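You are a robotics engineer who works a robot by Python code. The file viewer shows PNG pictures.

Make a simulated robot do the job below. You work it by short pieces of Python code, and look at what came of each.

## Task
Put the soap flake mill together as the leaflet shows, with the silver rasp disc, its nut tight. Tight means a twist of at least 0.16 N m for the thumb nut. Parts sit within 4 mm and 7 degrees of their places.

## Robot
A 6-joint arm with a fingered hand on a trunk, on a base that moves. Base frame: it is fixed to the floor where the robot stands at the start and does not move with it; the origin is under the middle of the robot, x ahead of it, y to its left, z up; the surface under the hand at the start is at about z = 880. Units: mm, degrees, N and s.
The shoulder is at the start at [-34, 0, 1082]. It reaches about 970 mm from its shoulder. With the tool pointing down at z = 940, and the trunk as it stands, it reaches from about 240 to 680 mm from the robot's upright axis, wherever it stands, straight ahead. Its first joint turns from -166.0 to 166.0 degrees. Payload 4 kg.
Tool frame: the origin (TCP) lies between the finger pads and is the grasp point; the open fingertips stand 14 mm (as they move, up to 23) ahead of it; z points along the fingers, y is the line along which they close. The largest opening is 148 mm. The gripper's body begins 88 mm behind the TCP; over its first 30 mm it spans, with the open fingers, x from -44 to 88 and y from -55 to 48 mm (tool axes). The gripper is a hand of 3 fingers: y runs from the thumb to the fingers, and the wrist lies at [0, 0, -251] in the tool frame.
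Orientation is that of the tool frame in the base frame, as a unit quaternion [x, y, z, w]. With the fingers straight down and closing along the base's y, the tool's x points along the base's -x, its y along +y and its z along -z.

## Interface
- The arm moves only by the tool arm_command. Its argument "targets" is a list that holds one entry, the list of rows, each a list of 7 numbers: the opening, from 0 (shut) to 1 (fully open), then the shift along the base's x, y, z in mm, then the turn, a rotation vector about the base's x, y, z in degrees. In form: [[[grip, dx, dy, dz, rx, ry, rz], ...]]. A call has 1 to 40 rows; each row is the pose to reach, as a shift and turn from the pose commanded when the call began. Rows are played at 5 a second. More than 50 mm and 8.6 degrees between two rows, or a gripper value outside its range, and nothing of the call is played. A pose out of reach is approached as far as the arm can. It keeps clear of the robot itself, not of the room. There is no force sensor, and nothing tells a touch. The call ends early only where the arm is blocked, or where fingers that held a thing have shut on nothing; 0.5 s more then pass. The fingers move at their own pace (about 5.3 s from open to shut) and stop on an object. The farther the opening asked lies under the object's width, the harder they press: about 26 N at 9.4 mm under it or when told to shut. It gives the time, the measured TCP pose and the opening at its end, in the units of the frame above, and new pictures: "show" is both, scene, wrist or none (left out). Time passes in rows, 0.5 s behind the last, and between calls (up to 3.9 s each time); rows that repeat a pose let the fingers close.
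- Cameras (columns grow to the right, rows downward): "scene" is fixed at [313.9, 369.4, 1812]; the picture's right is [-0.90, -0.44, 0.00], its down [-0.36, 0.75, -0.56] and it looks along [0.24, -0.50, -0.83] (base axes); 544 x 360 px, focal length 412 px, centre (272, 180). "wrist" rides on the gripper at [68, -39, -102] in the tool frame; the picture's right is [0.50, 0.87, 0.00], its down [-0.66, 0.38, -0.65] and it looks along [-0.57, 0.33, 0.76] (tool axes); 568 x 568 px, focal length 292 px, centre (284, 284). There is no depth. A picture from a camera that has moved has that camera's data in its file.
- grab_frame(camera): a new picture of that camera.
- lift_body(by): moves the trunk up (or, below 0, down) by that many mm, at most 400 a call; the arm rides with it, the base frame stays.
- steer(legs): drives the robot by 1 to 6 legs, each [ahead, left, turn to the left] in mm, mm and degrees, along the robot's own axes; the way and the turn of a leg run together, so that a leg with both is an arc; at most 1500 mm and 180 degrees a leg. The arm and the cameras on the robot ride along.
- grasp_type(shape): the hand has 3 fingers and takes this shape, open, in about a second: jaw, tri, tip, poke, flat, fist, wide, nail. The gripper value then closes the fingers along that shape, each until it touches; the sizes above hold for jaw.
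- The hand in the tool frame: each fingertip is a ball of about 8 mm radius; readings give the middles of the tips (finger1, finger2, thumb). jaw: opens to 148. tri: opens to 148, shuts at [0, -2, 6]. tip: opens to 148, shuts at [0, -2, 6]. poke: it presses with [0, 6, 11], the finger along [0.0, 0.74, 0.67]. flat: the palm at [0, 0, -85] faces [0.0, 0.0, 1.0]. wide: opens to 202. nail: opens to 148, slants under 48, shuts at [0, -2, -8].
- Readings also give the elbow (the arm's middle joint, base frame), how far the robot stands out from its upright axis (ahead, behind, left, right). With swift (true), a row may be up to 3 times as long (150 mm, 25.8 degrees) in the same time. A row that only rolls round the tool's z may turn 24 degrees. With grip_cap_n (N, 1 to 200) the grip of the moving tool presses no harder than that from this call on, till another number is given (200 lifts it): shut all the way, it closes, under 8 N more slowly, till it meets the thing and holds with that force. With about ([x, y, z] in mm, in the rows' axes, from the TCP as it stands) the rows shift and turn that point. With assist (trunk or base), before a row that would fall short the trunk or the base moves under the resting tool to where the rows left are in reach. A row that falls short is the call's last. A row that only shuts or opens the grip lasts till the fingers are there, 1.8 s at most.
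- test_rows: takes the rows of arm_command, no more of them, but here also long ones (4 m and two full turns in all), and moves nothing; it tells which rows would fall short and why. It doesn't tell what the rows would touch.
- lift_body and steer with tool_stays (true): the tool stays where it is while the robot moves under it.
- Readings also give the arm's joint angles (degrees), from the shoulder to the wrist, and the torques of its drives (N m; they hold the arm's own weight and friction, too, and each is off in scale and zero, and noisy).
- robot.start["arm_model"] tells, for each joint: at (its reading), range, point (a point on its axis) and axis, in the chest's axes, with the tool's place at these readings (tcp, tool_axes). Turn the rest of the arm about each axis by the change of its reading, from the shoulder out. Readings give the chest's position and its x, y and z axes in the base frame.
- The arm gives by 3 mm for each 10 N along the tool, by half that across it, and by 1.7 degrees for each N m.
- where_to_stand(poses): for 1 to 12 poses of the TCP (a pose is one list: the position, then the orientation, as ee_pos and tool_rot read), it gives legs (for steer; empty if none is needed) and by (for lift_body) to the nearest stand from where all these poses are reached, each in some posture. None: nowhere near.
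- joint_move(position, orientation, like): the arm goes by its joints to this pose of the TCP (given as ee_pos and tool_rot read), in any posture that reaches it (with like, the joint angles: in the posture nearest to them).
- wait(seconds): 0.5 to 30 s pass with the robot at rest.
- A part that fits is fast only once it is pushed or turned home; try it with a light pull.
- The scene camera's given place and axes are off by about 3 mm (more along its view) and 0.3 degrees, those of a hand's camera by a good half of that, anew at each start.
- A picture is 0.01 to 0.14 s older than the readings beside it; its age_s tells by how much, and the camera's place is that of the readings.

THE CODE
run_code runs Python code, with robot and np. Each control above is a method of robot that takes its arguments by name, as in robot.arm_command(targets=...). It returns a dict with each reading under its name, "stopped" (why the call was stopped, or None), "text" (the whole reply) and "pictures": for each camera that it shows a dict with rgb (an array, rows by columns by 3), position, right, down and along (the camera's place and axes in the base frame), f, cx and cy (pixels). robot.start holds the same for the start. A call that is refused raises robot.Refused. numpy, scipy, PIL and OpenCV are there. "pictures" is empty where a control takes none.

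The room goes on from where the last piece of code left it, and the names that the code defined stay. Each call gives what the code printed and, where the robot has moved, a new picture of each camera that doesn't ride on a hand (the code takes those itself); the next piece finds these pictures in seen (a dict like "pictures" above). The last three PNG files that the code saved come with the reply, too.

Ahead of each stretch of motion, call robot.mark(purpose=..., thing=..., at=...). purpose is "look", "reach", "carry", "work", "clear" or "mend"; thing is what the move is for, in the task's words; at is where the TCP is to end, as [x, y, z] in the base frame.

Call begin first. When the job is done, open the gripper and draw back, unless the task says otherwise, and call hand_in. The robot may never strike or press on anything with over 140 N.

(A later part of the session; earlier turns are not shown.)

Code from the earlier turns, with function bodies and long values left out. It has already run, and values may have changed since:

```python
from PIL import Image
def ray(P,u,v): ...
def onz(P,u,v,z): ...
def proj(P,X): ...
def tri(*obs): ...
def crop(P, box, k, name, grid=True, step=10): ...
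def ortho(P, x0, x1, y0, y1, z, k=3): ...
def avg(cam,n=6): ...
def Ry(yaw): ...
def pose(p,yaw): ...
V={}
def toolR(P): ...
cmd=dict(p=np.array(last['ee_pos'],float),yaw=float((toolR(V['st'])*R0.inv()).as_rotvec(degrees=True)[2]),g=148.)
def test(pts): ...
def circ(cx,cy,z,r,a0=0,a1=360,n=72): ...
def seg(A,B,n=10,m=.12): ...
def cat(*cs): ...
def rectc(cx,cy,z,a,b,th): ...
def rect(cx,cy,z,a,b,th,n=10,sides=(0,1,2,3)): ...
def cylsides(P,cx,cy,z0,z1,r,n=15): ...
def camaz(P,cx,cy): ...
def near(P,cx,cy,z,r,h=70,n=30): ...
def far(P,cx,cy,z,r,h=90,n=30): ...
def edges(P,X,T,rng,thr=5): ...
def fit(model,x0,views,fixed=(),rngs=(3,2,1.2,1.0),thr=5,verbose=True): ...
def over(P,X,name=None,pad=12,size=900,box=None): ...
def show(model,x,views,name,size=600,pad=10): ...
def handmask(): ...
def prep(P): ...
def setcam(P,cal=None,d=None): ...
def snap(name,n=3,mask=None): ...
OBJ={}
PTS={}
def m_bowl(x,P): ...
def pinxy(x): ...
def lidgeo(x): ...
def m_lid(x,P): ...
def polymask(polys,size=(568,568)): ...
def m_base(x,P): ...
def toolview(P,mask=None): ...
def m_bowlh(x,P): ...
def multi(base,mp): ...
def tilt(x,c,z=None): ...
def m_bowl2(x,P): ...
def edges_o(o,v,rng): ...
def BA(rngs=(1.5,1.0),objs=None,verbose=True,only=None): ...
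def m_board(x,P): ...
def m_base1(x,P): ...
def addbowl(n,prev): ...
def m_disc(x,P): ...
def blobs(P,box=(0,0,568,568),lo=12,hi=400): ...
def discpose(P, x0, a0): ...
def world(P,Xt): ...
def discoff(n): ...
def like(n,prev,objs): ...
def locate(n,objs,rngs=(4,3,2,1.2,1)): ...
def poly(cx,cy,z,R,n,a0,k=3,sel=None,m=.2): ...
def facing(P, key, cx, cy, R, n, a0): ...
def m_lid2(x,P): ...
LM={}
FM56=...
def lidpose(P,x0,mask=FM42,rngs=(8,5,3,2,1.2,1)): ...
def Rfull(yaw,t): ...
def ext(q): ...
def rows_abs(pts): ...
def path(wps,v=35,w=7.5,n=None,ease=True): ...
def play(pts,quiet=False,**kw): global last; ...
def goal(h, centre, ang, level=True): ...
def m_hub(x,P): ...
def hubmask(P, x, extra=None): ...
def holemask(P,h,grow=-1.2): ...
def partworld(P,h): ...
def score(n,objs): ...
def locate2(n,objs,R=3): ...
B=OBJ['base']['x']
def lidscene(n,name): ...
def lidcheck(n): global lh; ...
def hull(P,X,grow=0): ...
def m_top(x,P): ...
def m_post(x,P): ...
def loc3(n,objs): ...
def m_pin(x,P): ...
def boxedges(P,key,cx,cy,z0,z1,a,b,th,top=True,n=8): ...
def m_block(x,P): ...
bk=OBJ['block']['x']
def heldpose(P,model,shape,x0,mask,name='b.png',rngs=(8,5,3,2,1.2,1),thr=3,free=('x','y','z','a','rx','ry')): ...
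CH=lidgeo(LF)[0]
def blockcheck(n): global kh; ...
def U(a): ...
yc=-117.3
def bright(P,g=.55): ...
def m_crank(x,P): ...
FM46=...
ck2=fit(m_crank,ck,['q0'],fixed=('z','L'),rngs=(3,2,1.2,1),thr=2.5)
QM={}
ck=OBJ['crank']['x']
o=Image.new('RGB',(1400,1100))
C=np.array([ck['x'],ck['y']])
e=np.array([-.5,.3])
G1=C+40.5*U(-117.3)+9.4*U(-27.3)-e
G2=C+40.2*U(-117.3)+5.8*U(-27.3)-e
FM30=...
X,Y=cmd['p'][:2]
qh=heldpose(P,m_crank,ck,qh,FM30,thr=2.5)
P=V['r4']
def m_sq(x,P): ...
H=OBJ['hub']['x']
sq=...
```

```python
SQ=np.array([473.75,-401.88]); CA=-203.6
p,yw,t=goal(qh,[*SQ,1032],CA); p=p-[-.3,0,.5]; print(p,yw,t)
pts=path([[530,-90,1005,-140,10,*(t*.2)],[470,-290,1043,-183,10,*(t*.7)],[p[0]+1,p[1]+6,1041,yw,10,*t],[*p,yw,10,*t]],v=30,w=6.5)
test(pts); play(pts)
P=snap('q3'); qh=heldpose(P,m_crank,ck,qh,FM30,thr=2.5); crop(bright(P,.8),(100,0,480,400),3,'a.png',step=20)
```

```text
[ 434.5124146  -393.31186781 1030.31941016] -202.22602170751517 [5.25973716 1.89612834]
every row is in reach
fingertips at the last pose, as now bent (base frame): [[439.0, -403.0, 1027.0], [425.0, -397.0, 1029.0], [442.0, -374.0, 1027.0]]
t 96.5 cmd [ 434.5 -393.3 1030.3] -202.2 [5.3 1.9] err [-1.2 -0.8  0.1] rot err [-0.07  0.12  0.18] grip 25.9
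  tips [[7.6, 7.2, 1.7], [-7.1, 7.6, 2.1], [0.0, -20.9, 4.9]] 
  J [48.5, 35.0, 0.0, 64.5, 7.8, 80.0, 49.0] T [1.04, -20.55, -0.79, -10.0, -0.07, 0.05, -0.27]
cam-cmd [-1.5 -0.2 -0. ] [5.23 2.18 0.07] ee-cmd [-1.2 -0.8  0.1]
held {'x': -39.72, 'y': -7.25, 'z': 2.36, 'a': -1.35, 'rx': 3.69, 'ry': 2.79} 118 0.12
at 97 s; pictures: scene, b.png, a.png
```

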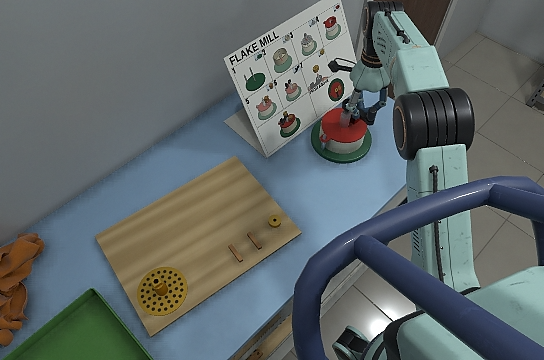

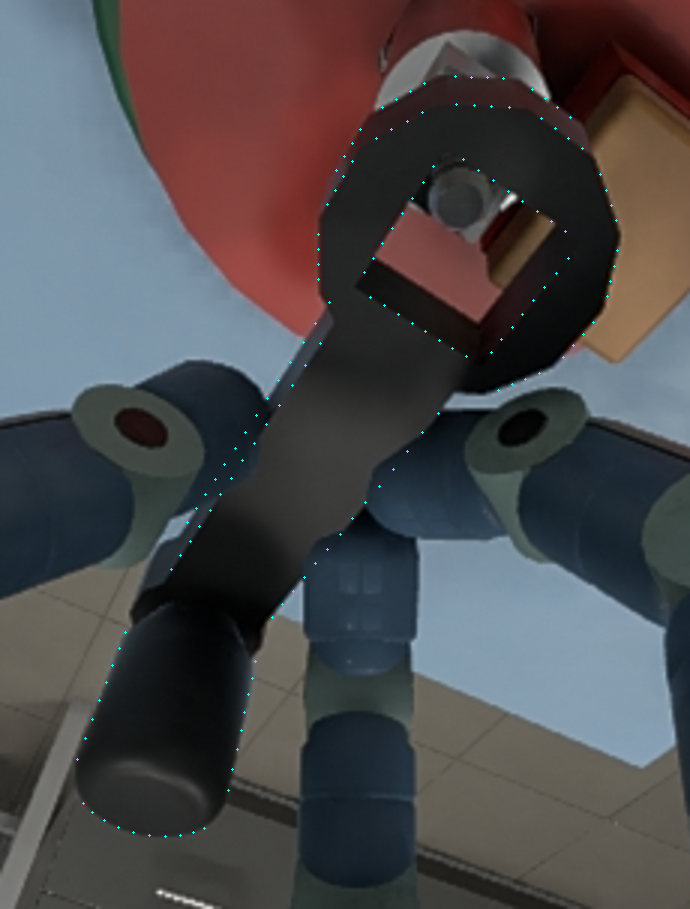

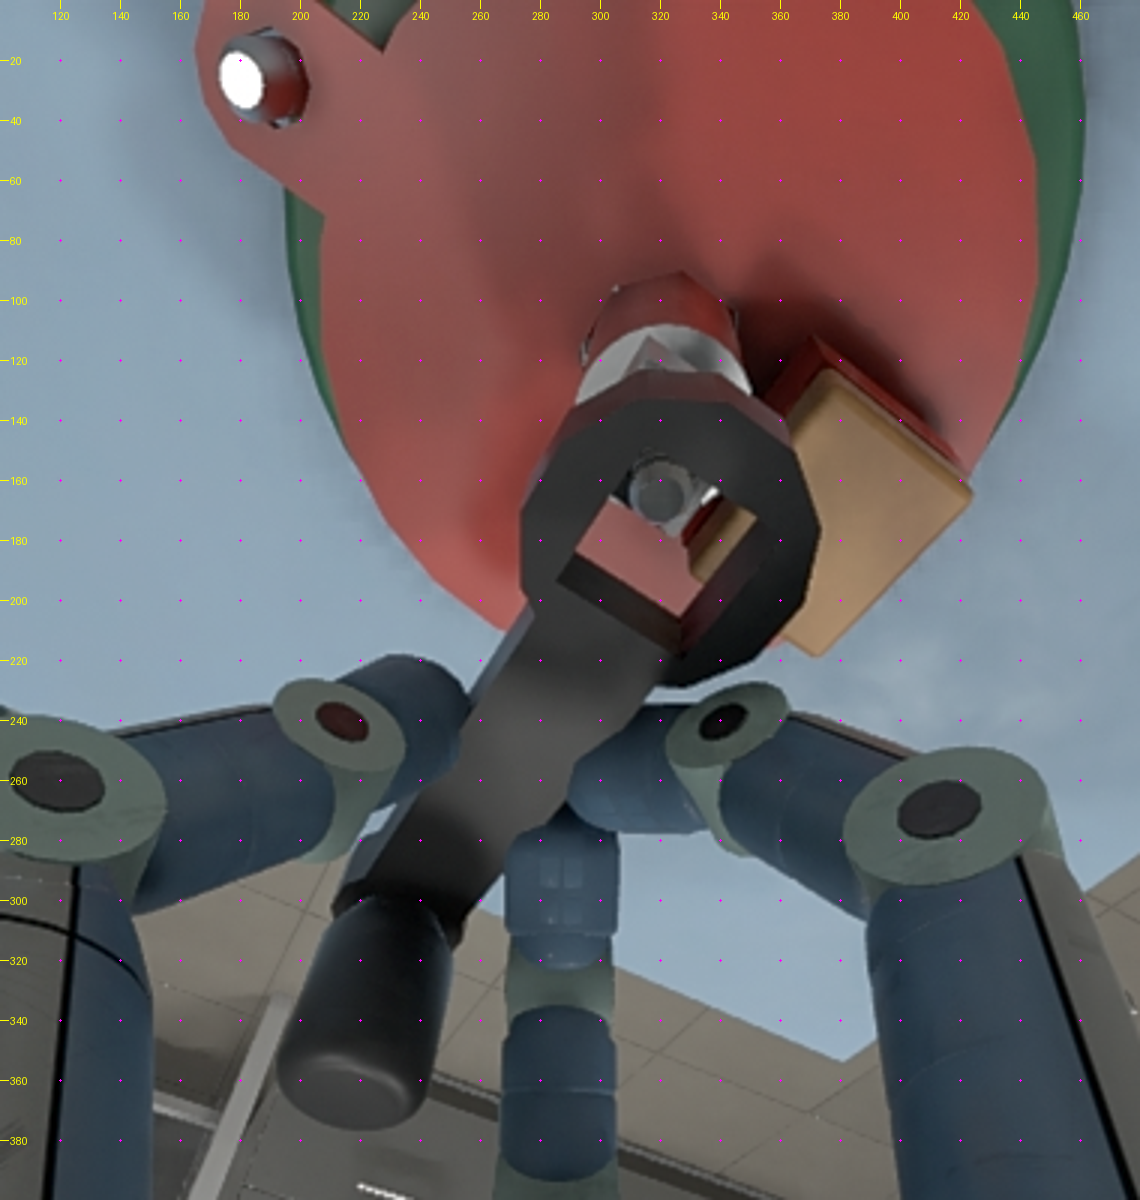

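```python
p,yw,t=goal(qh,[*SQ,1011.3],CA); p=p-[-.4,-.1,.3]; yw-=.12
play(path([[p[0],p[1],p[2]+9,yw,10,*t],[*p,yw,10,*t]],v=5))
def m_crank2(x,P):
    f=facing(P,'c4',x['x'],x['y'],x['s']/2**.5,4,x['a']-45)
    return cat(m_crank(x,P),tilt(x,rect(x['x'],x['y'],x['z']-x['t'],x['s2'],x['s2'],x['a'],8,[i for i in range(4) if not f[i]])))
ck['s2']=ck['s']; OBJ['crank']['fixed']=('s2',)
P=snap('q4'); qh=heldpose(P,m_crank2,ck,qh,FM30,thr=2.5,rngs=(4,3,2,1.5,1.2,1))
for n in ('q2','q3','q4'):
    Q=toolview(V[n],FM30); x={**ck,**qh}; x=fit(m_crank2,x,[Q],fixed=('L','R','w','hk','rk','t','s','s2'),rngs=(4,3,2,1.2),thr=2.5,verbose=False); fit(m_crank2,x,[Q],fixed=('L','R','hk'),rngs=(1.5,1.2,1),thr=2.5)
crop(bright(P,.7),(265,105,385,235),9,'a.png')
```

```text
t 98.3 cmd [ 434.6 -393.3 1010.1] -202.4 [4.5 1.2] err [ 0.4  0.  -0.9] rot err [ 0.02  0.27 -0.13] grip 25.9
  tips [[7.6, 7.2, 1.7], [-7.1, 7.6, 2.1], [0.0, -20.9, 4.9]] 
  J [48.2, 35.0, 0.0, 67.8, 8.2, 75.7, 49.1] T [1.88, -20.43, -0.81, -10.12, 0.01, 0.04, -0.34]
cam-cmd [ 0.  -0.4  0.1] [ 4.48  1.44 -0.15] ee-cmd [ 0.4  0.  -0.9]
held {'x': -39.79, 'y': -7.28, 'z': 2.48, 'a': -1.32, 'rx': 3.68, 'ry': 2.88} 131 0.25
{'x': -39.66, 'y': -7.16, 'z': 3.18, 'a': -1.35, 'L': 74.71, 'R': 17.57, 't': 12.27, 's': 18.64, 'w': 18.01, 'hk': 33.35, 'rk': 10.8, 's2': 18.95, 'rx': 4.37, 'ry': 3.67} [(130, 0.12)]
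{'x': -39.67, 'y': -7.19, 'z': 2.15, 'a': -1.34, 'L': 74.71, 'R': 17.57, 't': 12.35, 's': 18.74, 'w': 17.95, 'hk': 33.35, 'rk': 10.8, 's2': 19.02, 'rx': 3.98, 'ry': 2.63} [(132, 0.11)]
{'x': -39.68, 'y': -7.17, 'z': 2.14, 'a': -1.27, 'L': 74.71, 'R': 17.57, 't': 12.65, 's': 18.74, 'w': 18.04, 'hk': 33.35, 'rk': 10.79, 's2': 18.95, 'rx': 4.25, 'ry': 2.6} [(130, 0.14)]
at 98 s; pictures: scene, b.png, a.png
```

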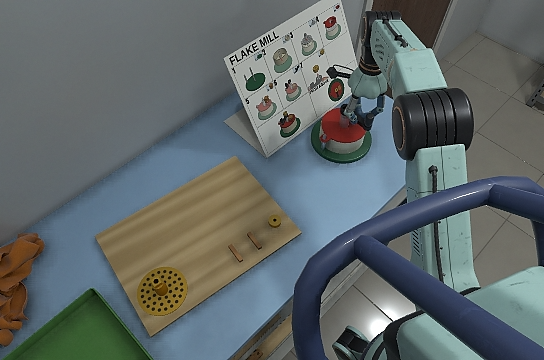

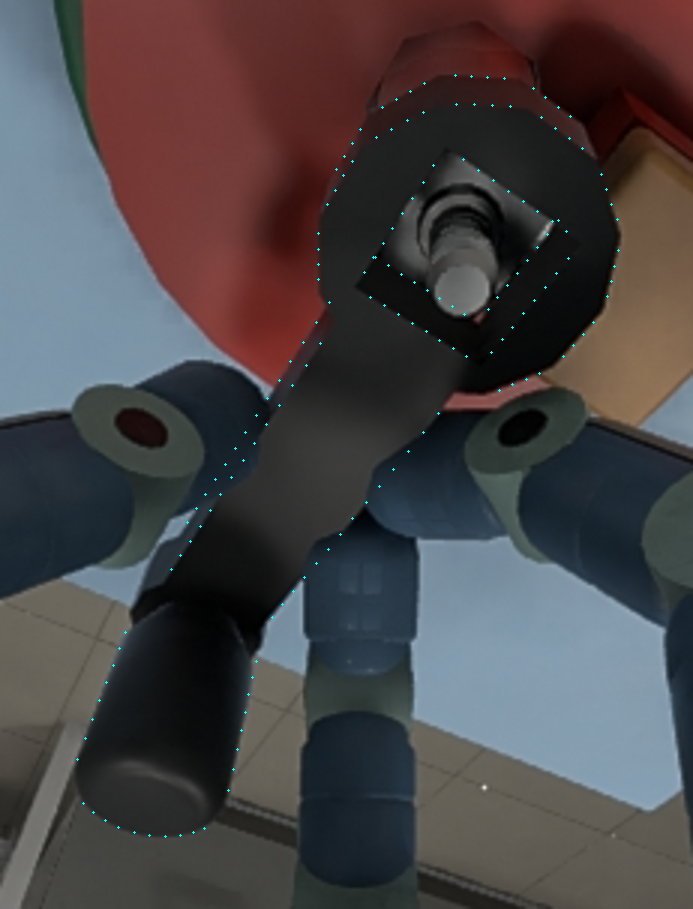

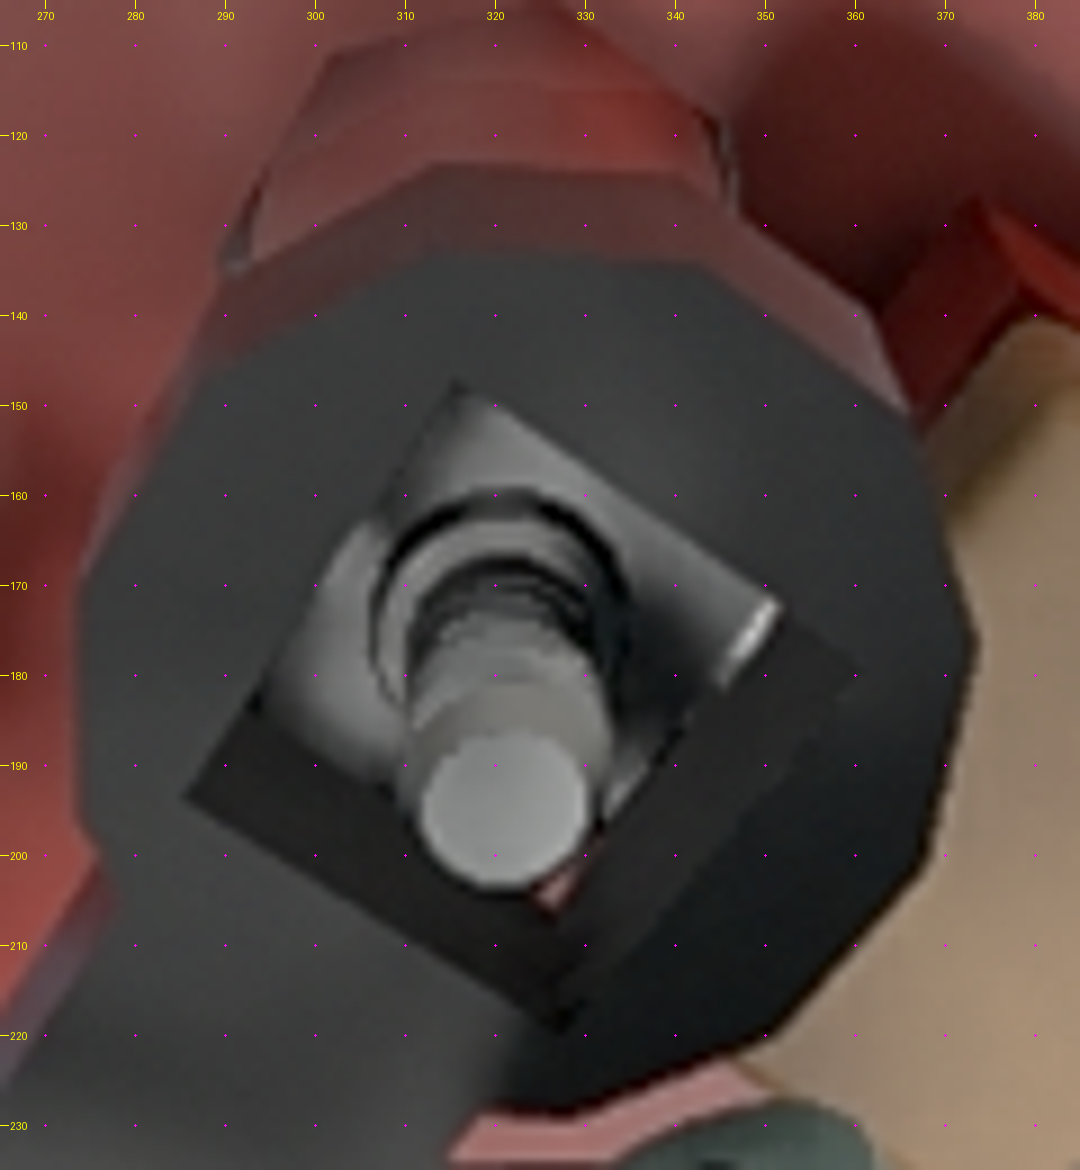

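```python
ck.update(s=18.75,s2=18.9,t=12.1)
def m_bore(x,P): return near(P,x['x'],x['y'],x['z'],5.55,100,20)
def crankcheck(n,new=True):
    global qh
    P=snap(n) if new else V[n]; P['name']=n
    pm=hull(P,np.vstack([circ(B['x'],B['y'],z,4.2,n=24)[0] for z in (1003,1015)]),2)
    qh=heldpose(P,m_crank2,ck,qh,FM30|pm,thr=2.5,rngs=(5,3,2.5,1.5,1.2,1)); c,Rw=partworld(P,qh)
    cm=hull(P,c+Rw.apply(np.vstack([circ(0,0,z,18,n=24)[0] for z in (0,-12)])),3)|hull(P,c+Rw.apply(np.vstack([rectc(45,0,z,90,19,0) for z in (0,-12)])),3)
    km=hull(P,np.vstack([rectc(*CH,z,36,41,-113.5) for z in (948,979)]),3); hm=hull(P,np.vstack([circ(B['x'],B['y'],z,16,n=24)[0] for z in (944,986)]),2)
    LM[n]='f'; OBJ['lid']['masks'][n]=FM30|cm|km|hm
    loc3(n,['post']); c,Rw=partworld(P,qh); bot=c+Rw.apply([0,0,-12])
    bo=fit(m_bore,dict(x=SQ[0],y=SQ[1],z=997.6),[n],fixed=('z',),rngs=(1.5,1),verbose=False); o=np.array([bo['x'],bo['y']])-bot[:2]
    print('bottom',bot.round(2),Rw.as_euler('zxy',degrees=True).round(2),'off',(SQ-bot[:2]).round(2),'by bore',o.round(2),'in square axes',(o@U(-23.6)).round(2),(o@U(66.4)).round(2))
    over(bright(P,.7),np.vstack([m_post(B,P)[0],m_bore(bo,P)[0],rect(bo['x'],bo['y'],997.6,18,18,-23.6)[0]]),'a.png',size=900,pad=25); return o
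off=crankcheck('q4',False)
```

```text
held {'x': -39.72, 'y': -7.21, 'z': 2.23, 'a': -1.32, 'rx': 3.83, 'ry': 2.68} 123 0.12
q4 d [ 0.04  0.06 -0.21 -0.    0.    0.  ] tcp-cmd [ 0.24 -0.12 -0.62] n 41 med 0.24
bottom [ 474.24 -402.11  998.05] [156.18  -0.08   0.43] off [-0.49  0.23] by bore [-0.5   0.27] in square axes -0.57 0.05
at 98 s; pictures: b.png, a.png
```

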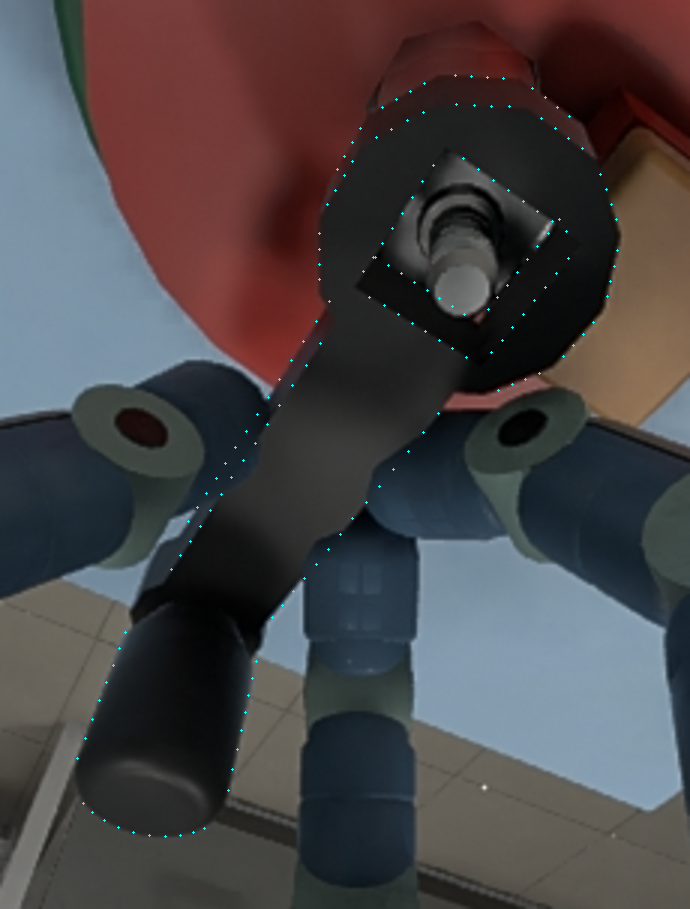

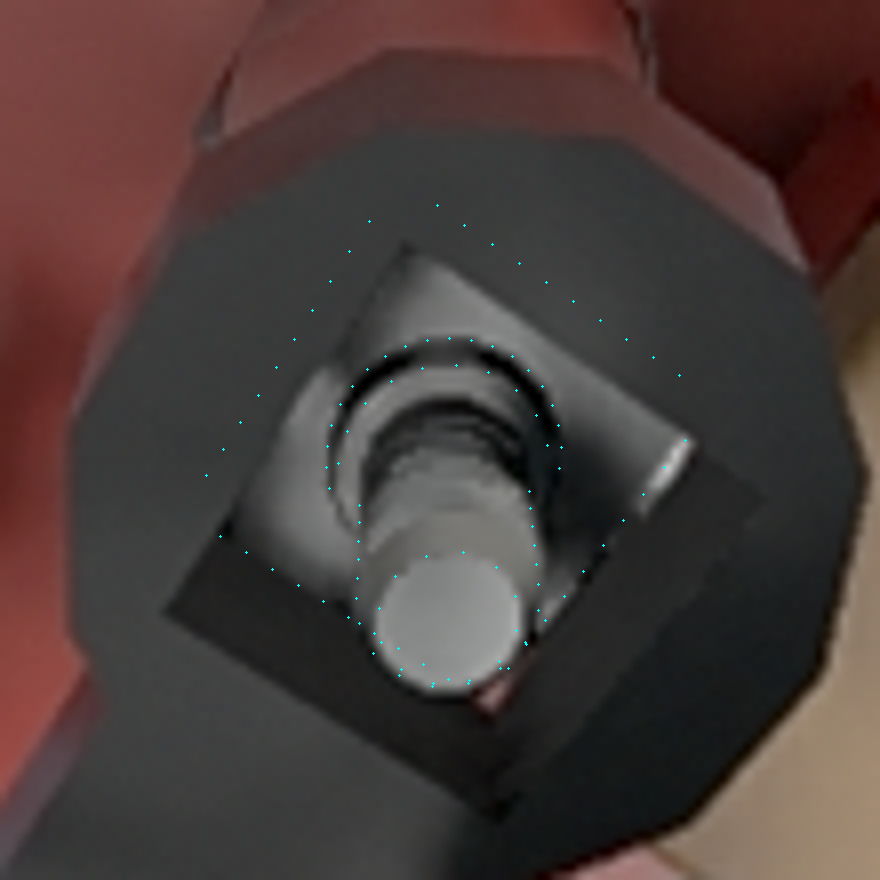

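```python
X,Y=cmd['p'][:2]+[-.35,.17]; yw=cmd['yaw']; z=cmd['p'][2]
play([[X,Y,z-d,yw,10] for d in (0,.3,.8,1.5,2.5,3.8)])
off=crankcheck('q5')
```

```text
t 99.9 cmd [ 434.3 -393.2 1006.3] -202.4 [4.5 1.2] err [-0.1 -0.2 -0. ] rot err [ 0.02  0.27 -0.13] grip 25.9
  tips [[7.6, 7.2, 1.7], [-7.1, 7.6, 2.1], [0.0, -20.9, 4.9]] 
  J [48.3, 35.0, 0.0, 68.4, 8.3, 75.1, 49.0] T [1.83, -20.24, -0.81, -10.6, -0.07, 0.12, -0.31]
cam-cmd [-1.7  1.5  0.3] [ 4.54  1.51 -0.16] ee-cmd [-0.1 -0.2 -0. ]
held {'x': -39.67, 'y': -7.24, 'z': 2.37, 'a': -1.23, 'rx': 3.87, 'ry': 2.99} 122 0.12
q5 d [ 0.36 -0.77 -0.2   0.    0.   -0.  ] tcp-cmd [-0.5  -0.17 -0.07] n 41 med 0.21
bottom [ 473.17 -401.99  994.92] [156.26  -0.2    0.2 ] off [0.58 0.11] by bore [0.62 0.21] in square axes 0.48 0.44
at 100 s; pictures: scene, b.png, a.png
```

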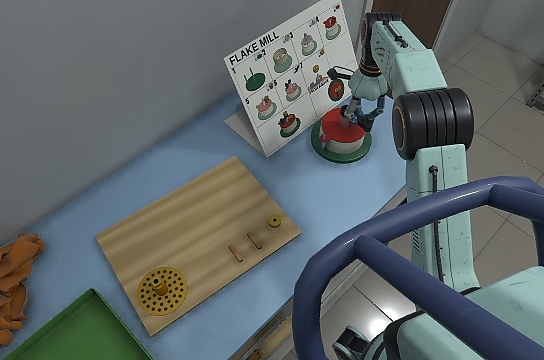

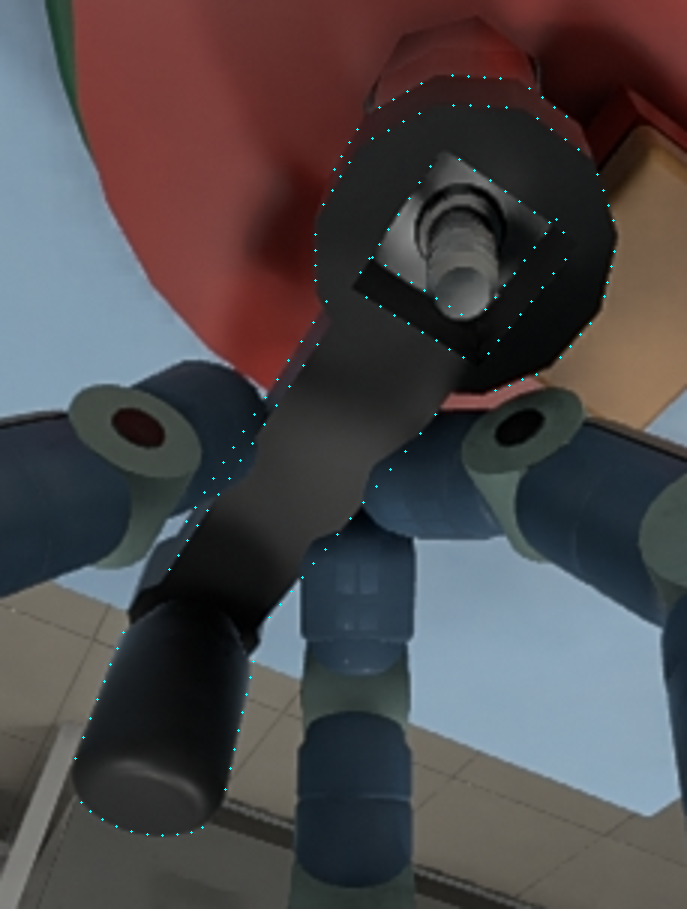

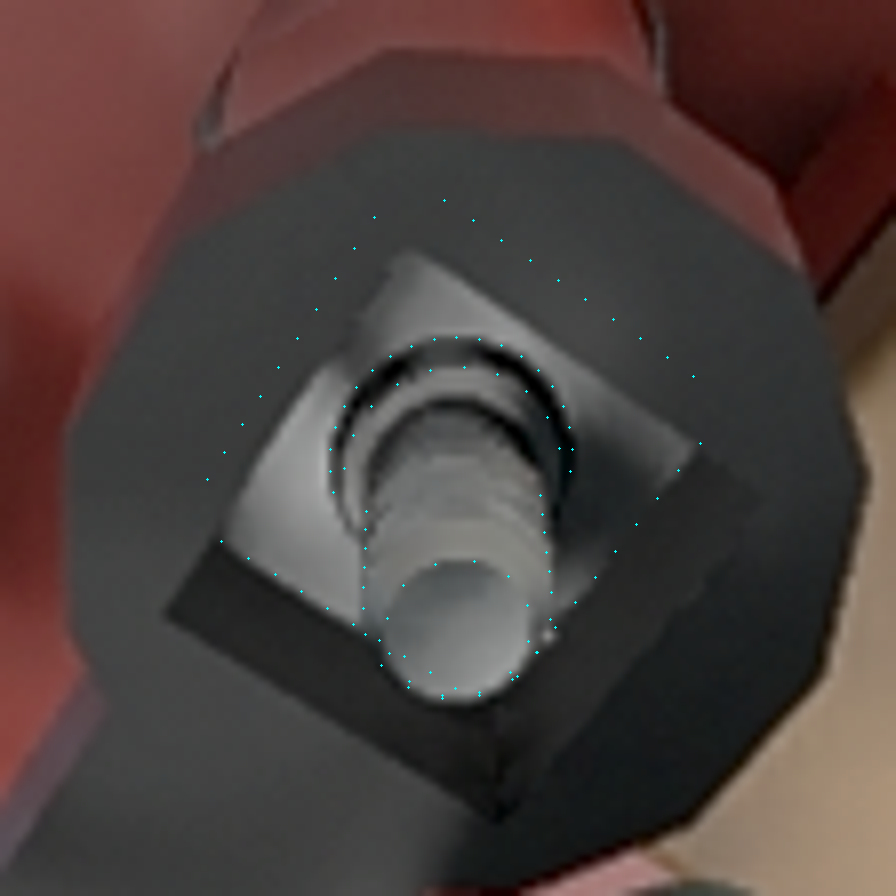

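```python
X,Y=cmd['p'][:2]+[.4,.15]; z=cmd['p'][2]
play([[X,Y,z-d,yw,10] for d in (1,3,5.5,7.5,9,9.7)])
off=crankcheck('q6')
crop(V['s_q6'],(305,80,395,165),11,'c.png',grid=False)
```

```text
t 101.3 cmd [ 434.7 -393.   996.6] -202.4 [4.5 1.2] err [-1.  -0.6  0.8] rot err [ 0.02  0.27 -0.13] grip 25.9
  tips [[7.6, 7.2, 1.7], [-7.1, 7.6, 2.1], [0.0, -20.9, 4.9]] 
  J [48.2, 35.4, 0.0, 69.2, 8.3, 73.9, 48.9] T [1.83, -20.43, -0.95, -10.38, -0.01, 0.15, -0.28]
cam-cmd [-2.5 -0.   1.8] [ 4.52  1.59 -0.15] ee-cmd [-1.  -0.6  0.8]
held {'x': -39.69, 'y': -7.34, 'z': 2.3, 'a': -1.1, 'rx': 3.84, 'ry': 2.88} 114 0.12
q6 d [ 1.16  0.53 -0.52  0.    0.    0.  ] tcp-cmd [-0.57  0.22  0.77] n 42 med 0.3
bottom [ 473.54 -401.34  985.97] [156.4   -0.14   0.32] off [ 0.21 -0.54] by bore [ 0.27 -0.41] in square axes 0.42 -0.27
at 101 s; pictures: scene, b.png, a.png, c.png
```

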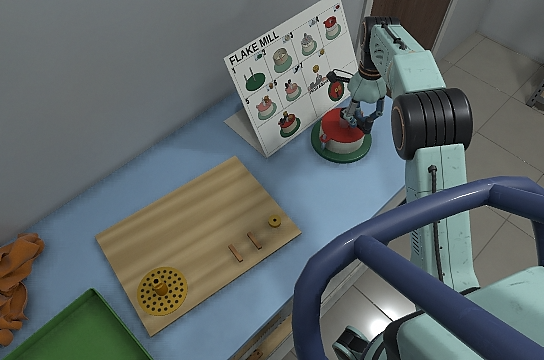

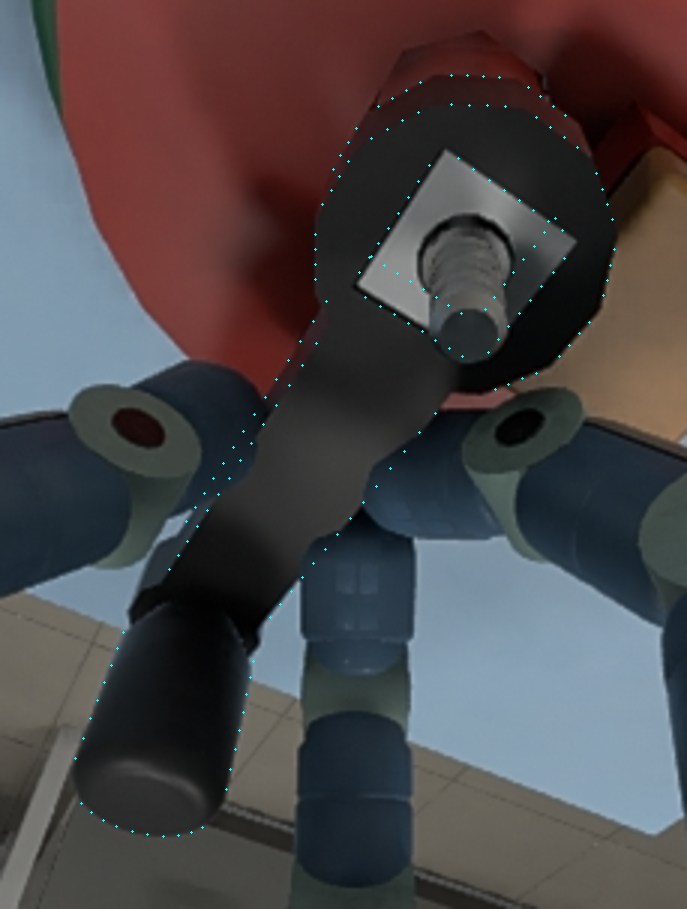

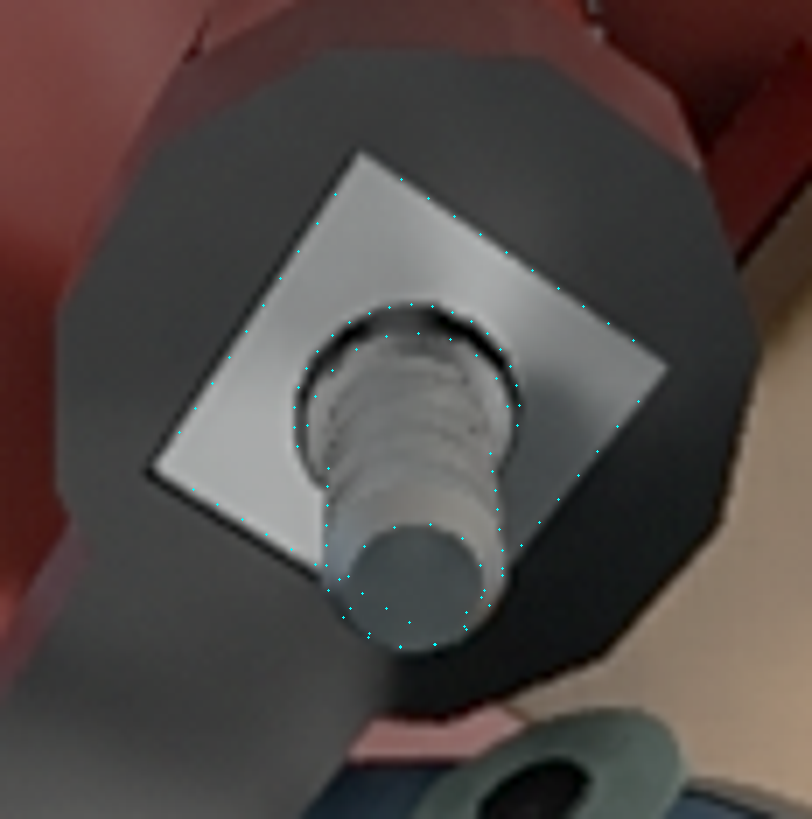

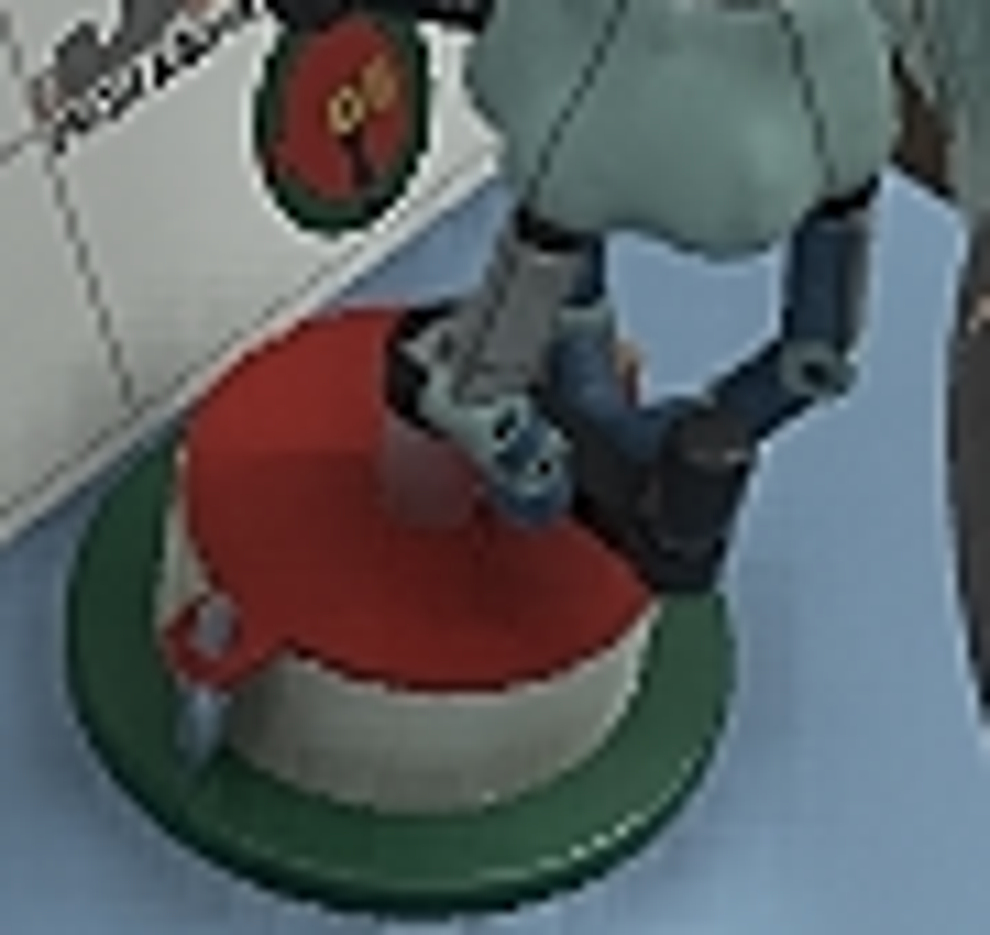

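```python
N=PTS['nut']['X']
o=Image.new('RGB',(1200,1200))
for i,n in enumerate(['q0','d2','p1','r2']): o.paste(Image.fromarray(ortho(V[n],N[0]-25,N[0]+25,N[1]-25,N[1]+25,N[2],12)),(600*(i%2),600*(i//2)))
o.save('a.png')
o=Image.new('RGB',(1300,700)); o.paste(crop(V['d5'],(0,225,50,275),12,None,grid=False),(0,0)); o.paste(crop(V['c2'],(85,265,150,340),9,None,grid=False).rotate(200),(650,0)); o.save('b.png')
```

```text
at 101 s; pictures: a.png, b.png
```

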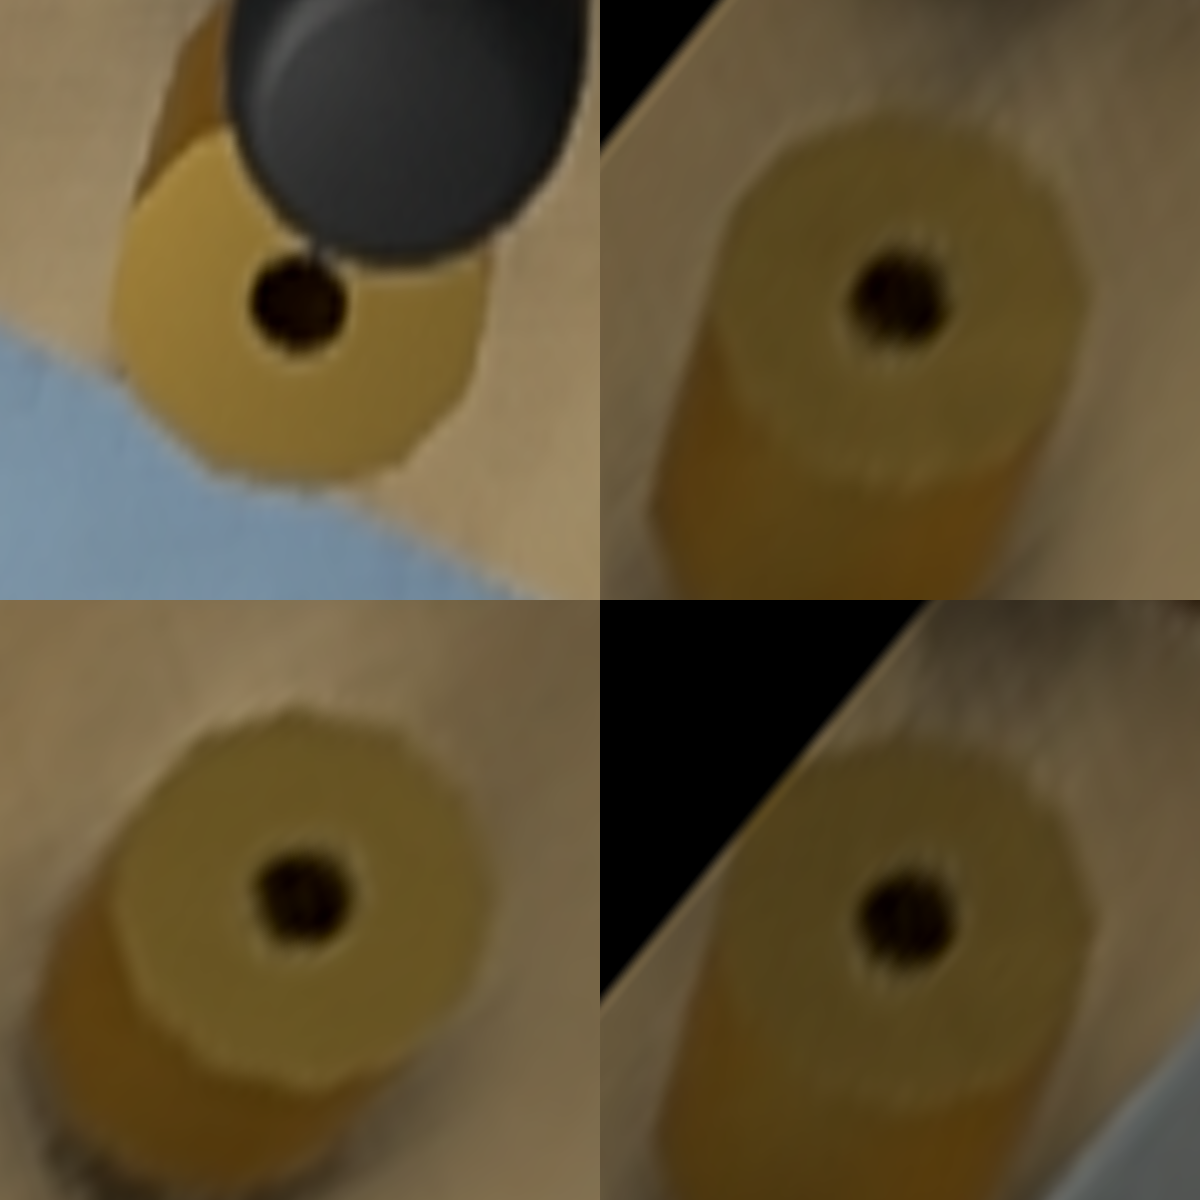

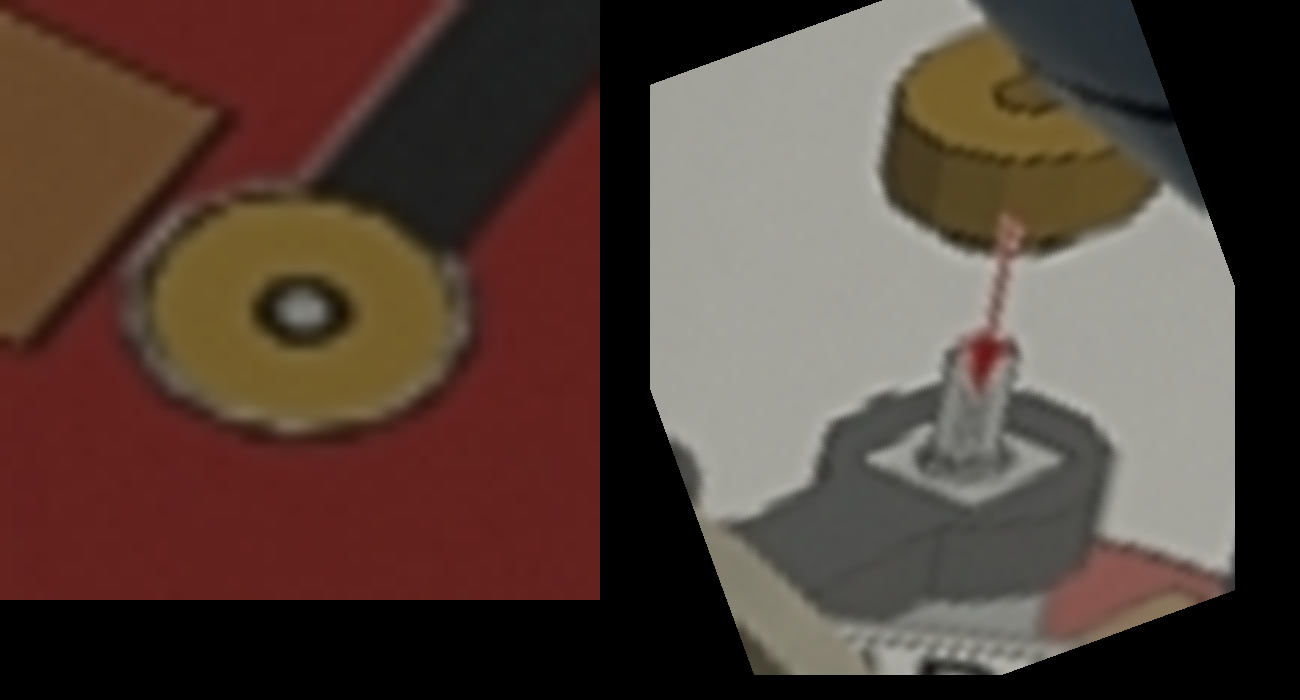

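```python
p0=cmd['p'].copy(); t=cmd['tilt'].copy(); uy=np.array([*U(90+yw),0]); up=-Rfull(yw,t).apply([0,0,1])
robot.mark(purpose='clear',thing='crank',at=[436,-392,1058])
rows=[[*(p0+[0,0,-.5]),yw,18],[*(p0-.6*uy+[0,0,-.3]),yw,25],[*(p0-.8*uy+[0,0,.5]),yw,31],[*(p0+[0,0,1.2]),yw,37],[*(p0+1*uy+[0,0,2]),yw,42],[*(p0+1.8*uy+[0,0,4]),yw,44],[*(p0+2*uy+[0,0,14]),yw,46],[*(p0+2.5*uy+[0,0,32]),yw,46],[*(p0+2.5*uy+[0,0,50]),yw,46,*(t*.85)],[*(p0+[1,1,62]),yw+1,46,*(t*.7)]]
play(rows)
P=snap('r5'); crop(bright(P,.8),(100,0,480,400),3,'a.png',step=20); crop(V['s_r5'],(305,80,395,165),11,'c.png',grid=False)
```

```text
t 103.9 cmd [ 435.7 -392.  1058.6] -201.4 [3.1 0.8] err [-1.1  0.4  2.9] rot err [-0.06 -0.01 -0.08] grip 44.2
  tips [[25.8, 15.8, 5.5], [-27.0, 15.2, 5.9], [0.2, -31.2, 5.8]] 
  J [48.7, 31.9, 0.0, 64.9, 8.0, 80.2, 48.5] T [1.28, -19.04, -0.75, -10.7, -0.08, 0.09, -0.21]
cam-cmd [-1.7  1.8  2.1] [ 3.11  0.92 -0.14] ee-cmd [-1.1  0.4  2.9]
at 104 s; pictures: scene, a.png, c.png
```

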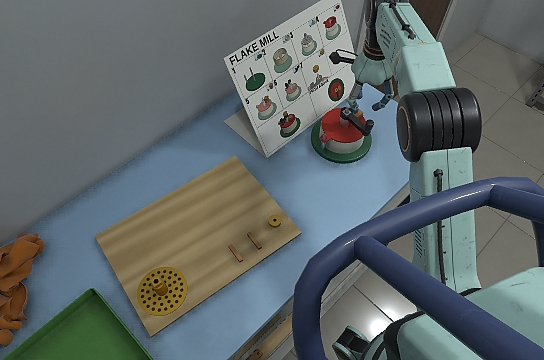

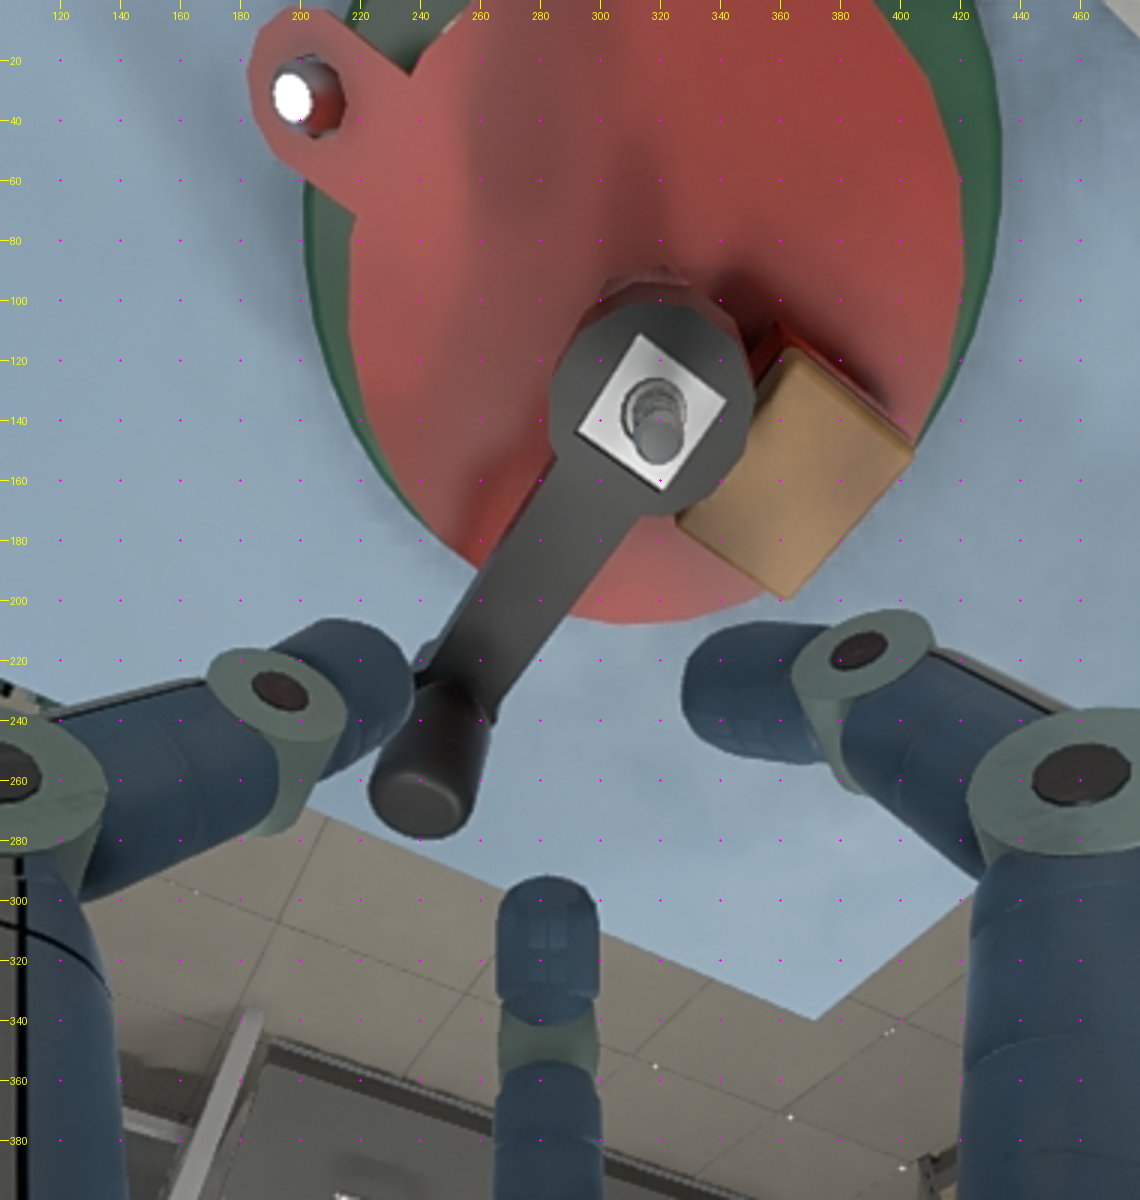

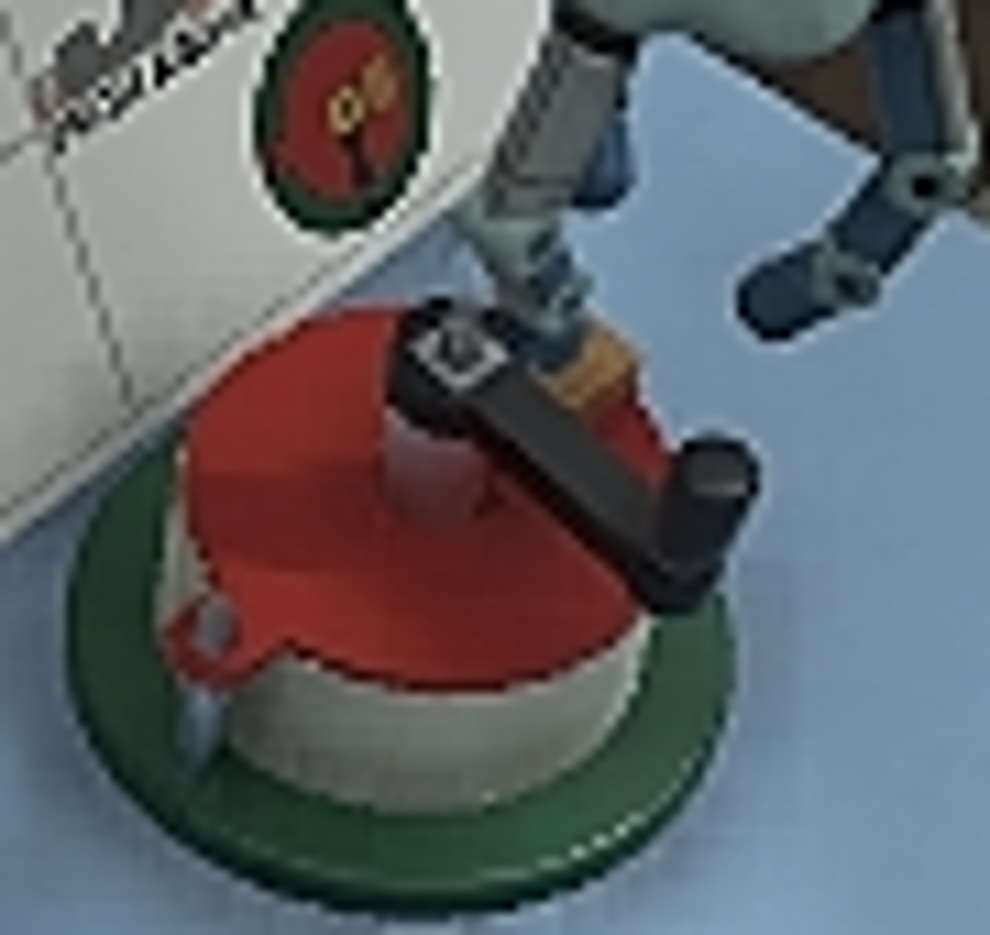

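```python
P=V['r5']; P['name']='r5'; P['mask']=FM46
cf=fit(m_crank,{**ck,'x':SQ[0],'y':SQ[1],'z':998,'a':154,'rx':0,'ry':0},['r5'],fixed=[k for k in ck if k not in 'xya']+['rx','ry'],rngs=(8,5),thr=3,verbose=False)
cf=fit(m_crank,cf,['r5','s_r5'],fixed=[k for k in ck if k not in ('x','y','z','a')],rngs=(4,3,2,1.2,1),thr=3); P.pop('mask')
yn=-72.3; G=N[:2]+[.9,-.1]
robot.mark(purpose='reach',thing='thumb nut',at=[float(G[0]),float(G[1]),907.5])
play(path([[468,-275,1050,-160,48,1,.3],[G[0]-4,G[1]-18,965,-85,50,0,0],[*G,927,yn,50,0,0]],v=35,w=8))
P=snap('n0'); crop(P,(140,120,430,400),4,'a.png',step=20)
def m_nut(x,P):
    cx,cy,z,a=x['x'],x['y'],x['z'],x['a']; f=facing(P,'n12',cx,cy,x['R'],12,a)
    c=[poly(cx,cy,z,x['R'],12,a,4),poly(cx,cy,z-x['h'],x['R'],12,a,4,np.where(f)[0]),circ(cx,cy,z,x['rh'],n=16)]
    return tilt(x,cat(*c))
nt=fit(m_nut,dict(x=N[0],y=N[1],z=N[2],a=2.7,R=16,h=17.5,rh=4.2),['n0'],fixed=('z',),rngs=(5,3,2,1.2,1),thr=3)
show(m_nut,nt,['n0'],'b.png',size=900)
```

```text
{'x': 472.78, 'y': -398.89, 'z': 1000.98, 'a': 156.22, 'L': 74.71, 'R': 17.57, 't': 12.1, 's': 18.75, 'w': 18.04, 'hk': 33.35, 'rk': 10.76, 's2': 18.9, 'rx': -2.57, 'ry': -5.23} [(140, 0.13), (134, 0.13)]
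t 108.0 cmd [524.8 -65.  927. ] -72.3 [0. 0.] err [-0.6 -0.2  0.2] rot err [ 0.25 -0.04  0.12] grip 48.1
  tips [[29.0, 16.3, 6.1], [-28.5, 15.0, 5.4], [0.2, -33.6, 6.6]] 
  J [11.5, 14.0, 0.0, 115.2, 3.2, 41.8, -44.3] T [0.26, -14.55, -0.8, -7.59, -0.01, 0.0, -0.3]
cam-cmd [-1.1  0.3  1.1] [ 0.24 -0.03  0.11] ee-cmd [-0.6 -0.2  0.2]
{'x': 523.49, 'y': -65.35, 'z': np.float64(909.3), 'a': 3.0, 'R': 16.02, 'h': 12.01, 'rh': 4.18} [(84, 0.11)]
at 108 s; pictures: scene, a.png, b.png
```

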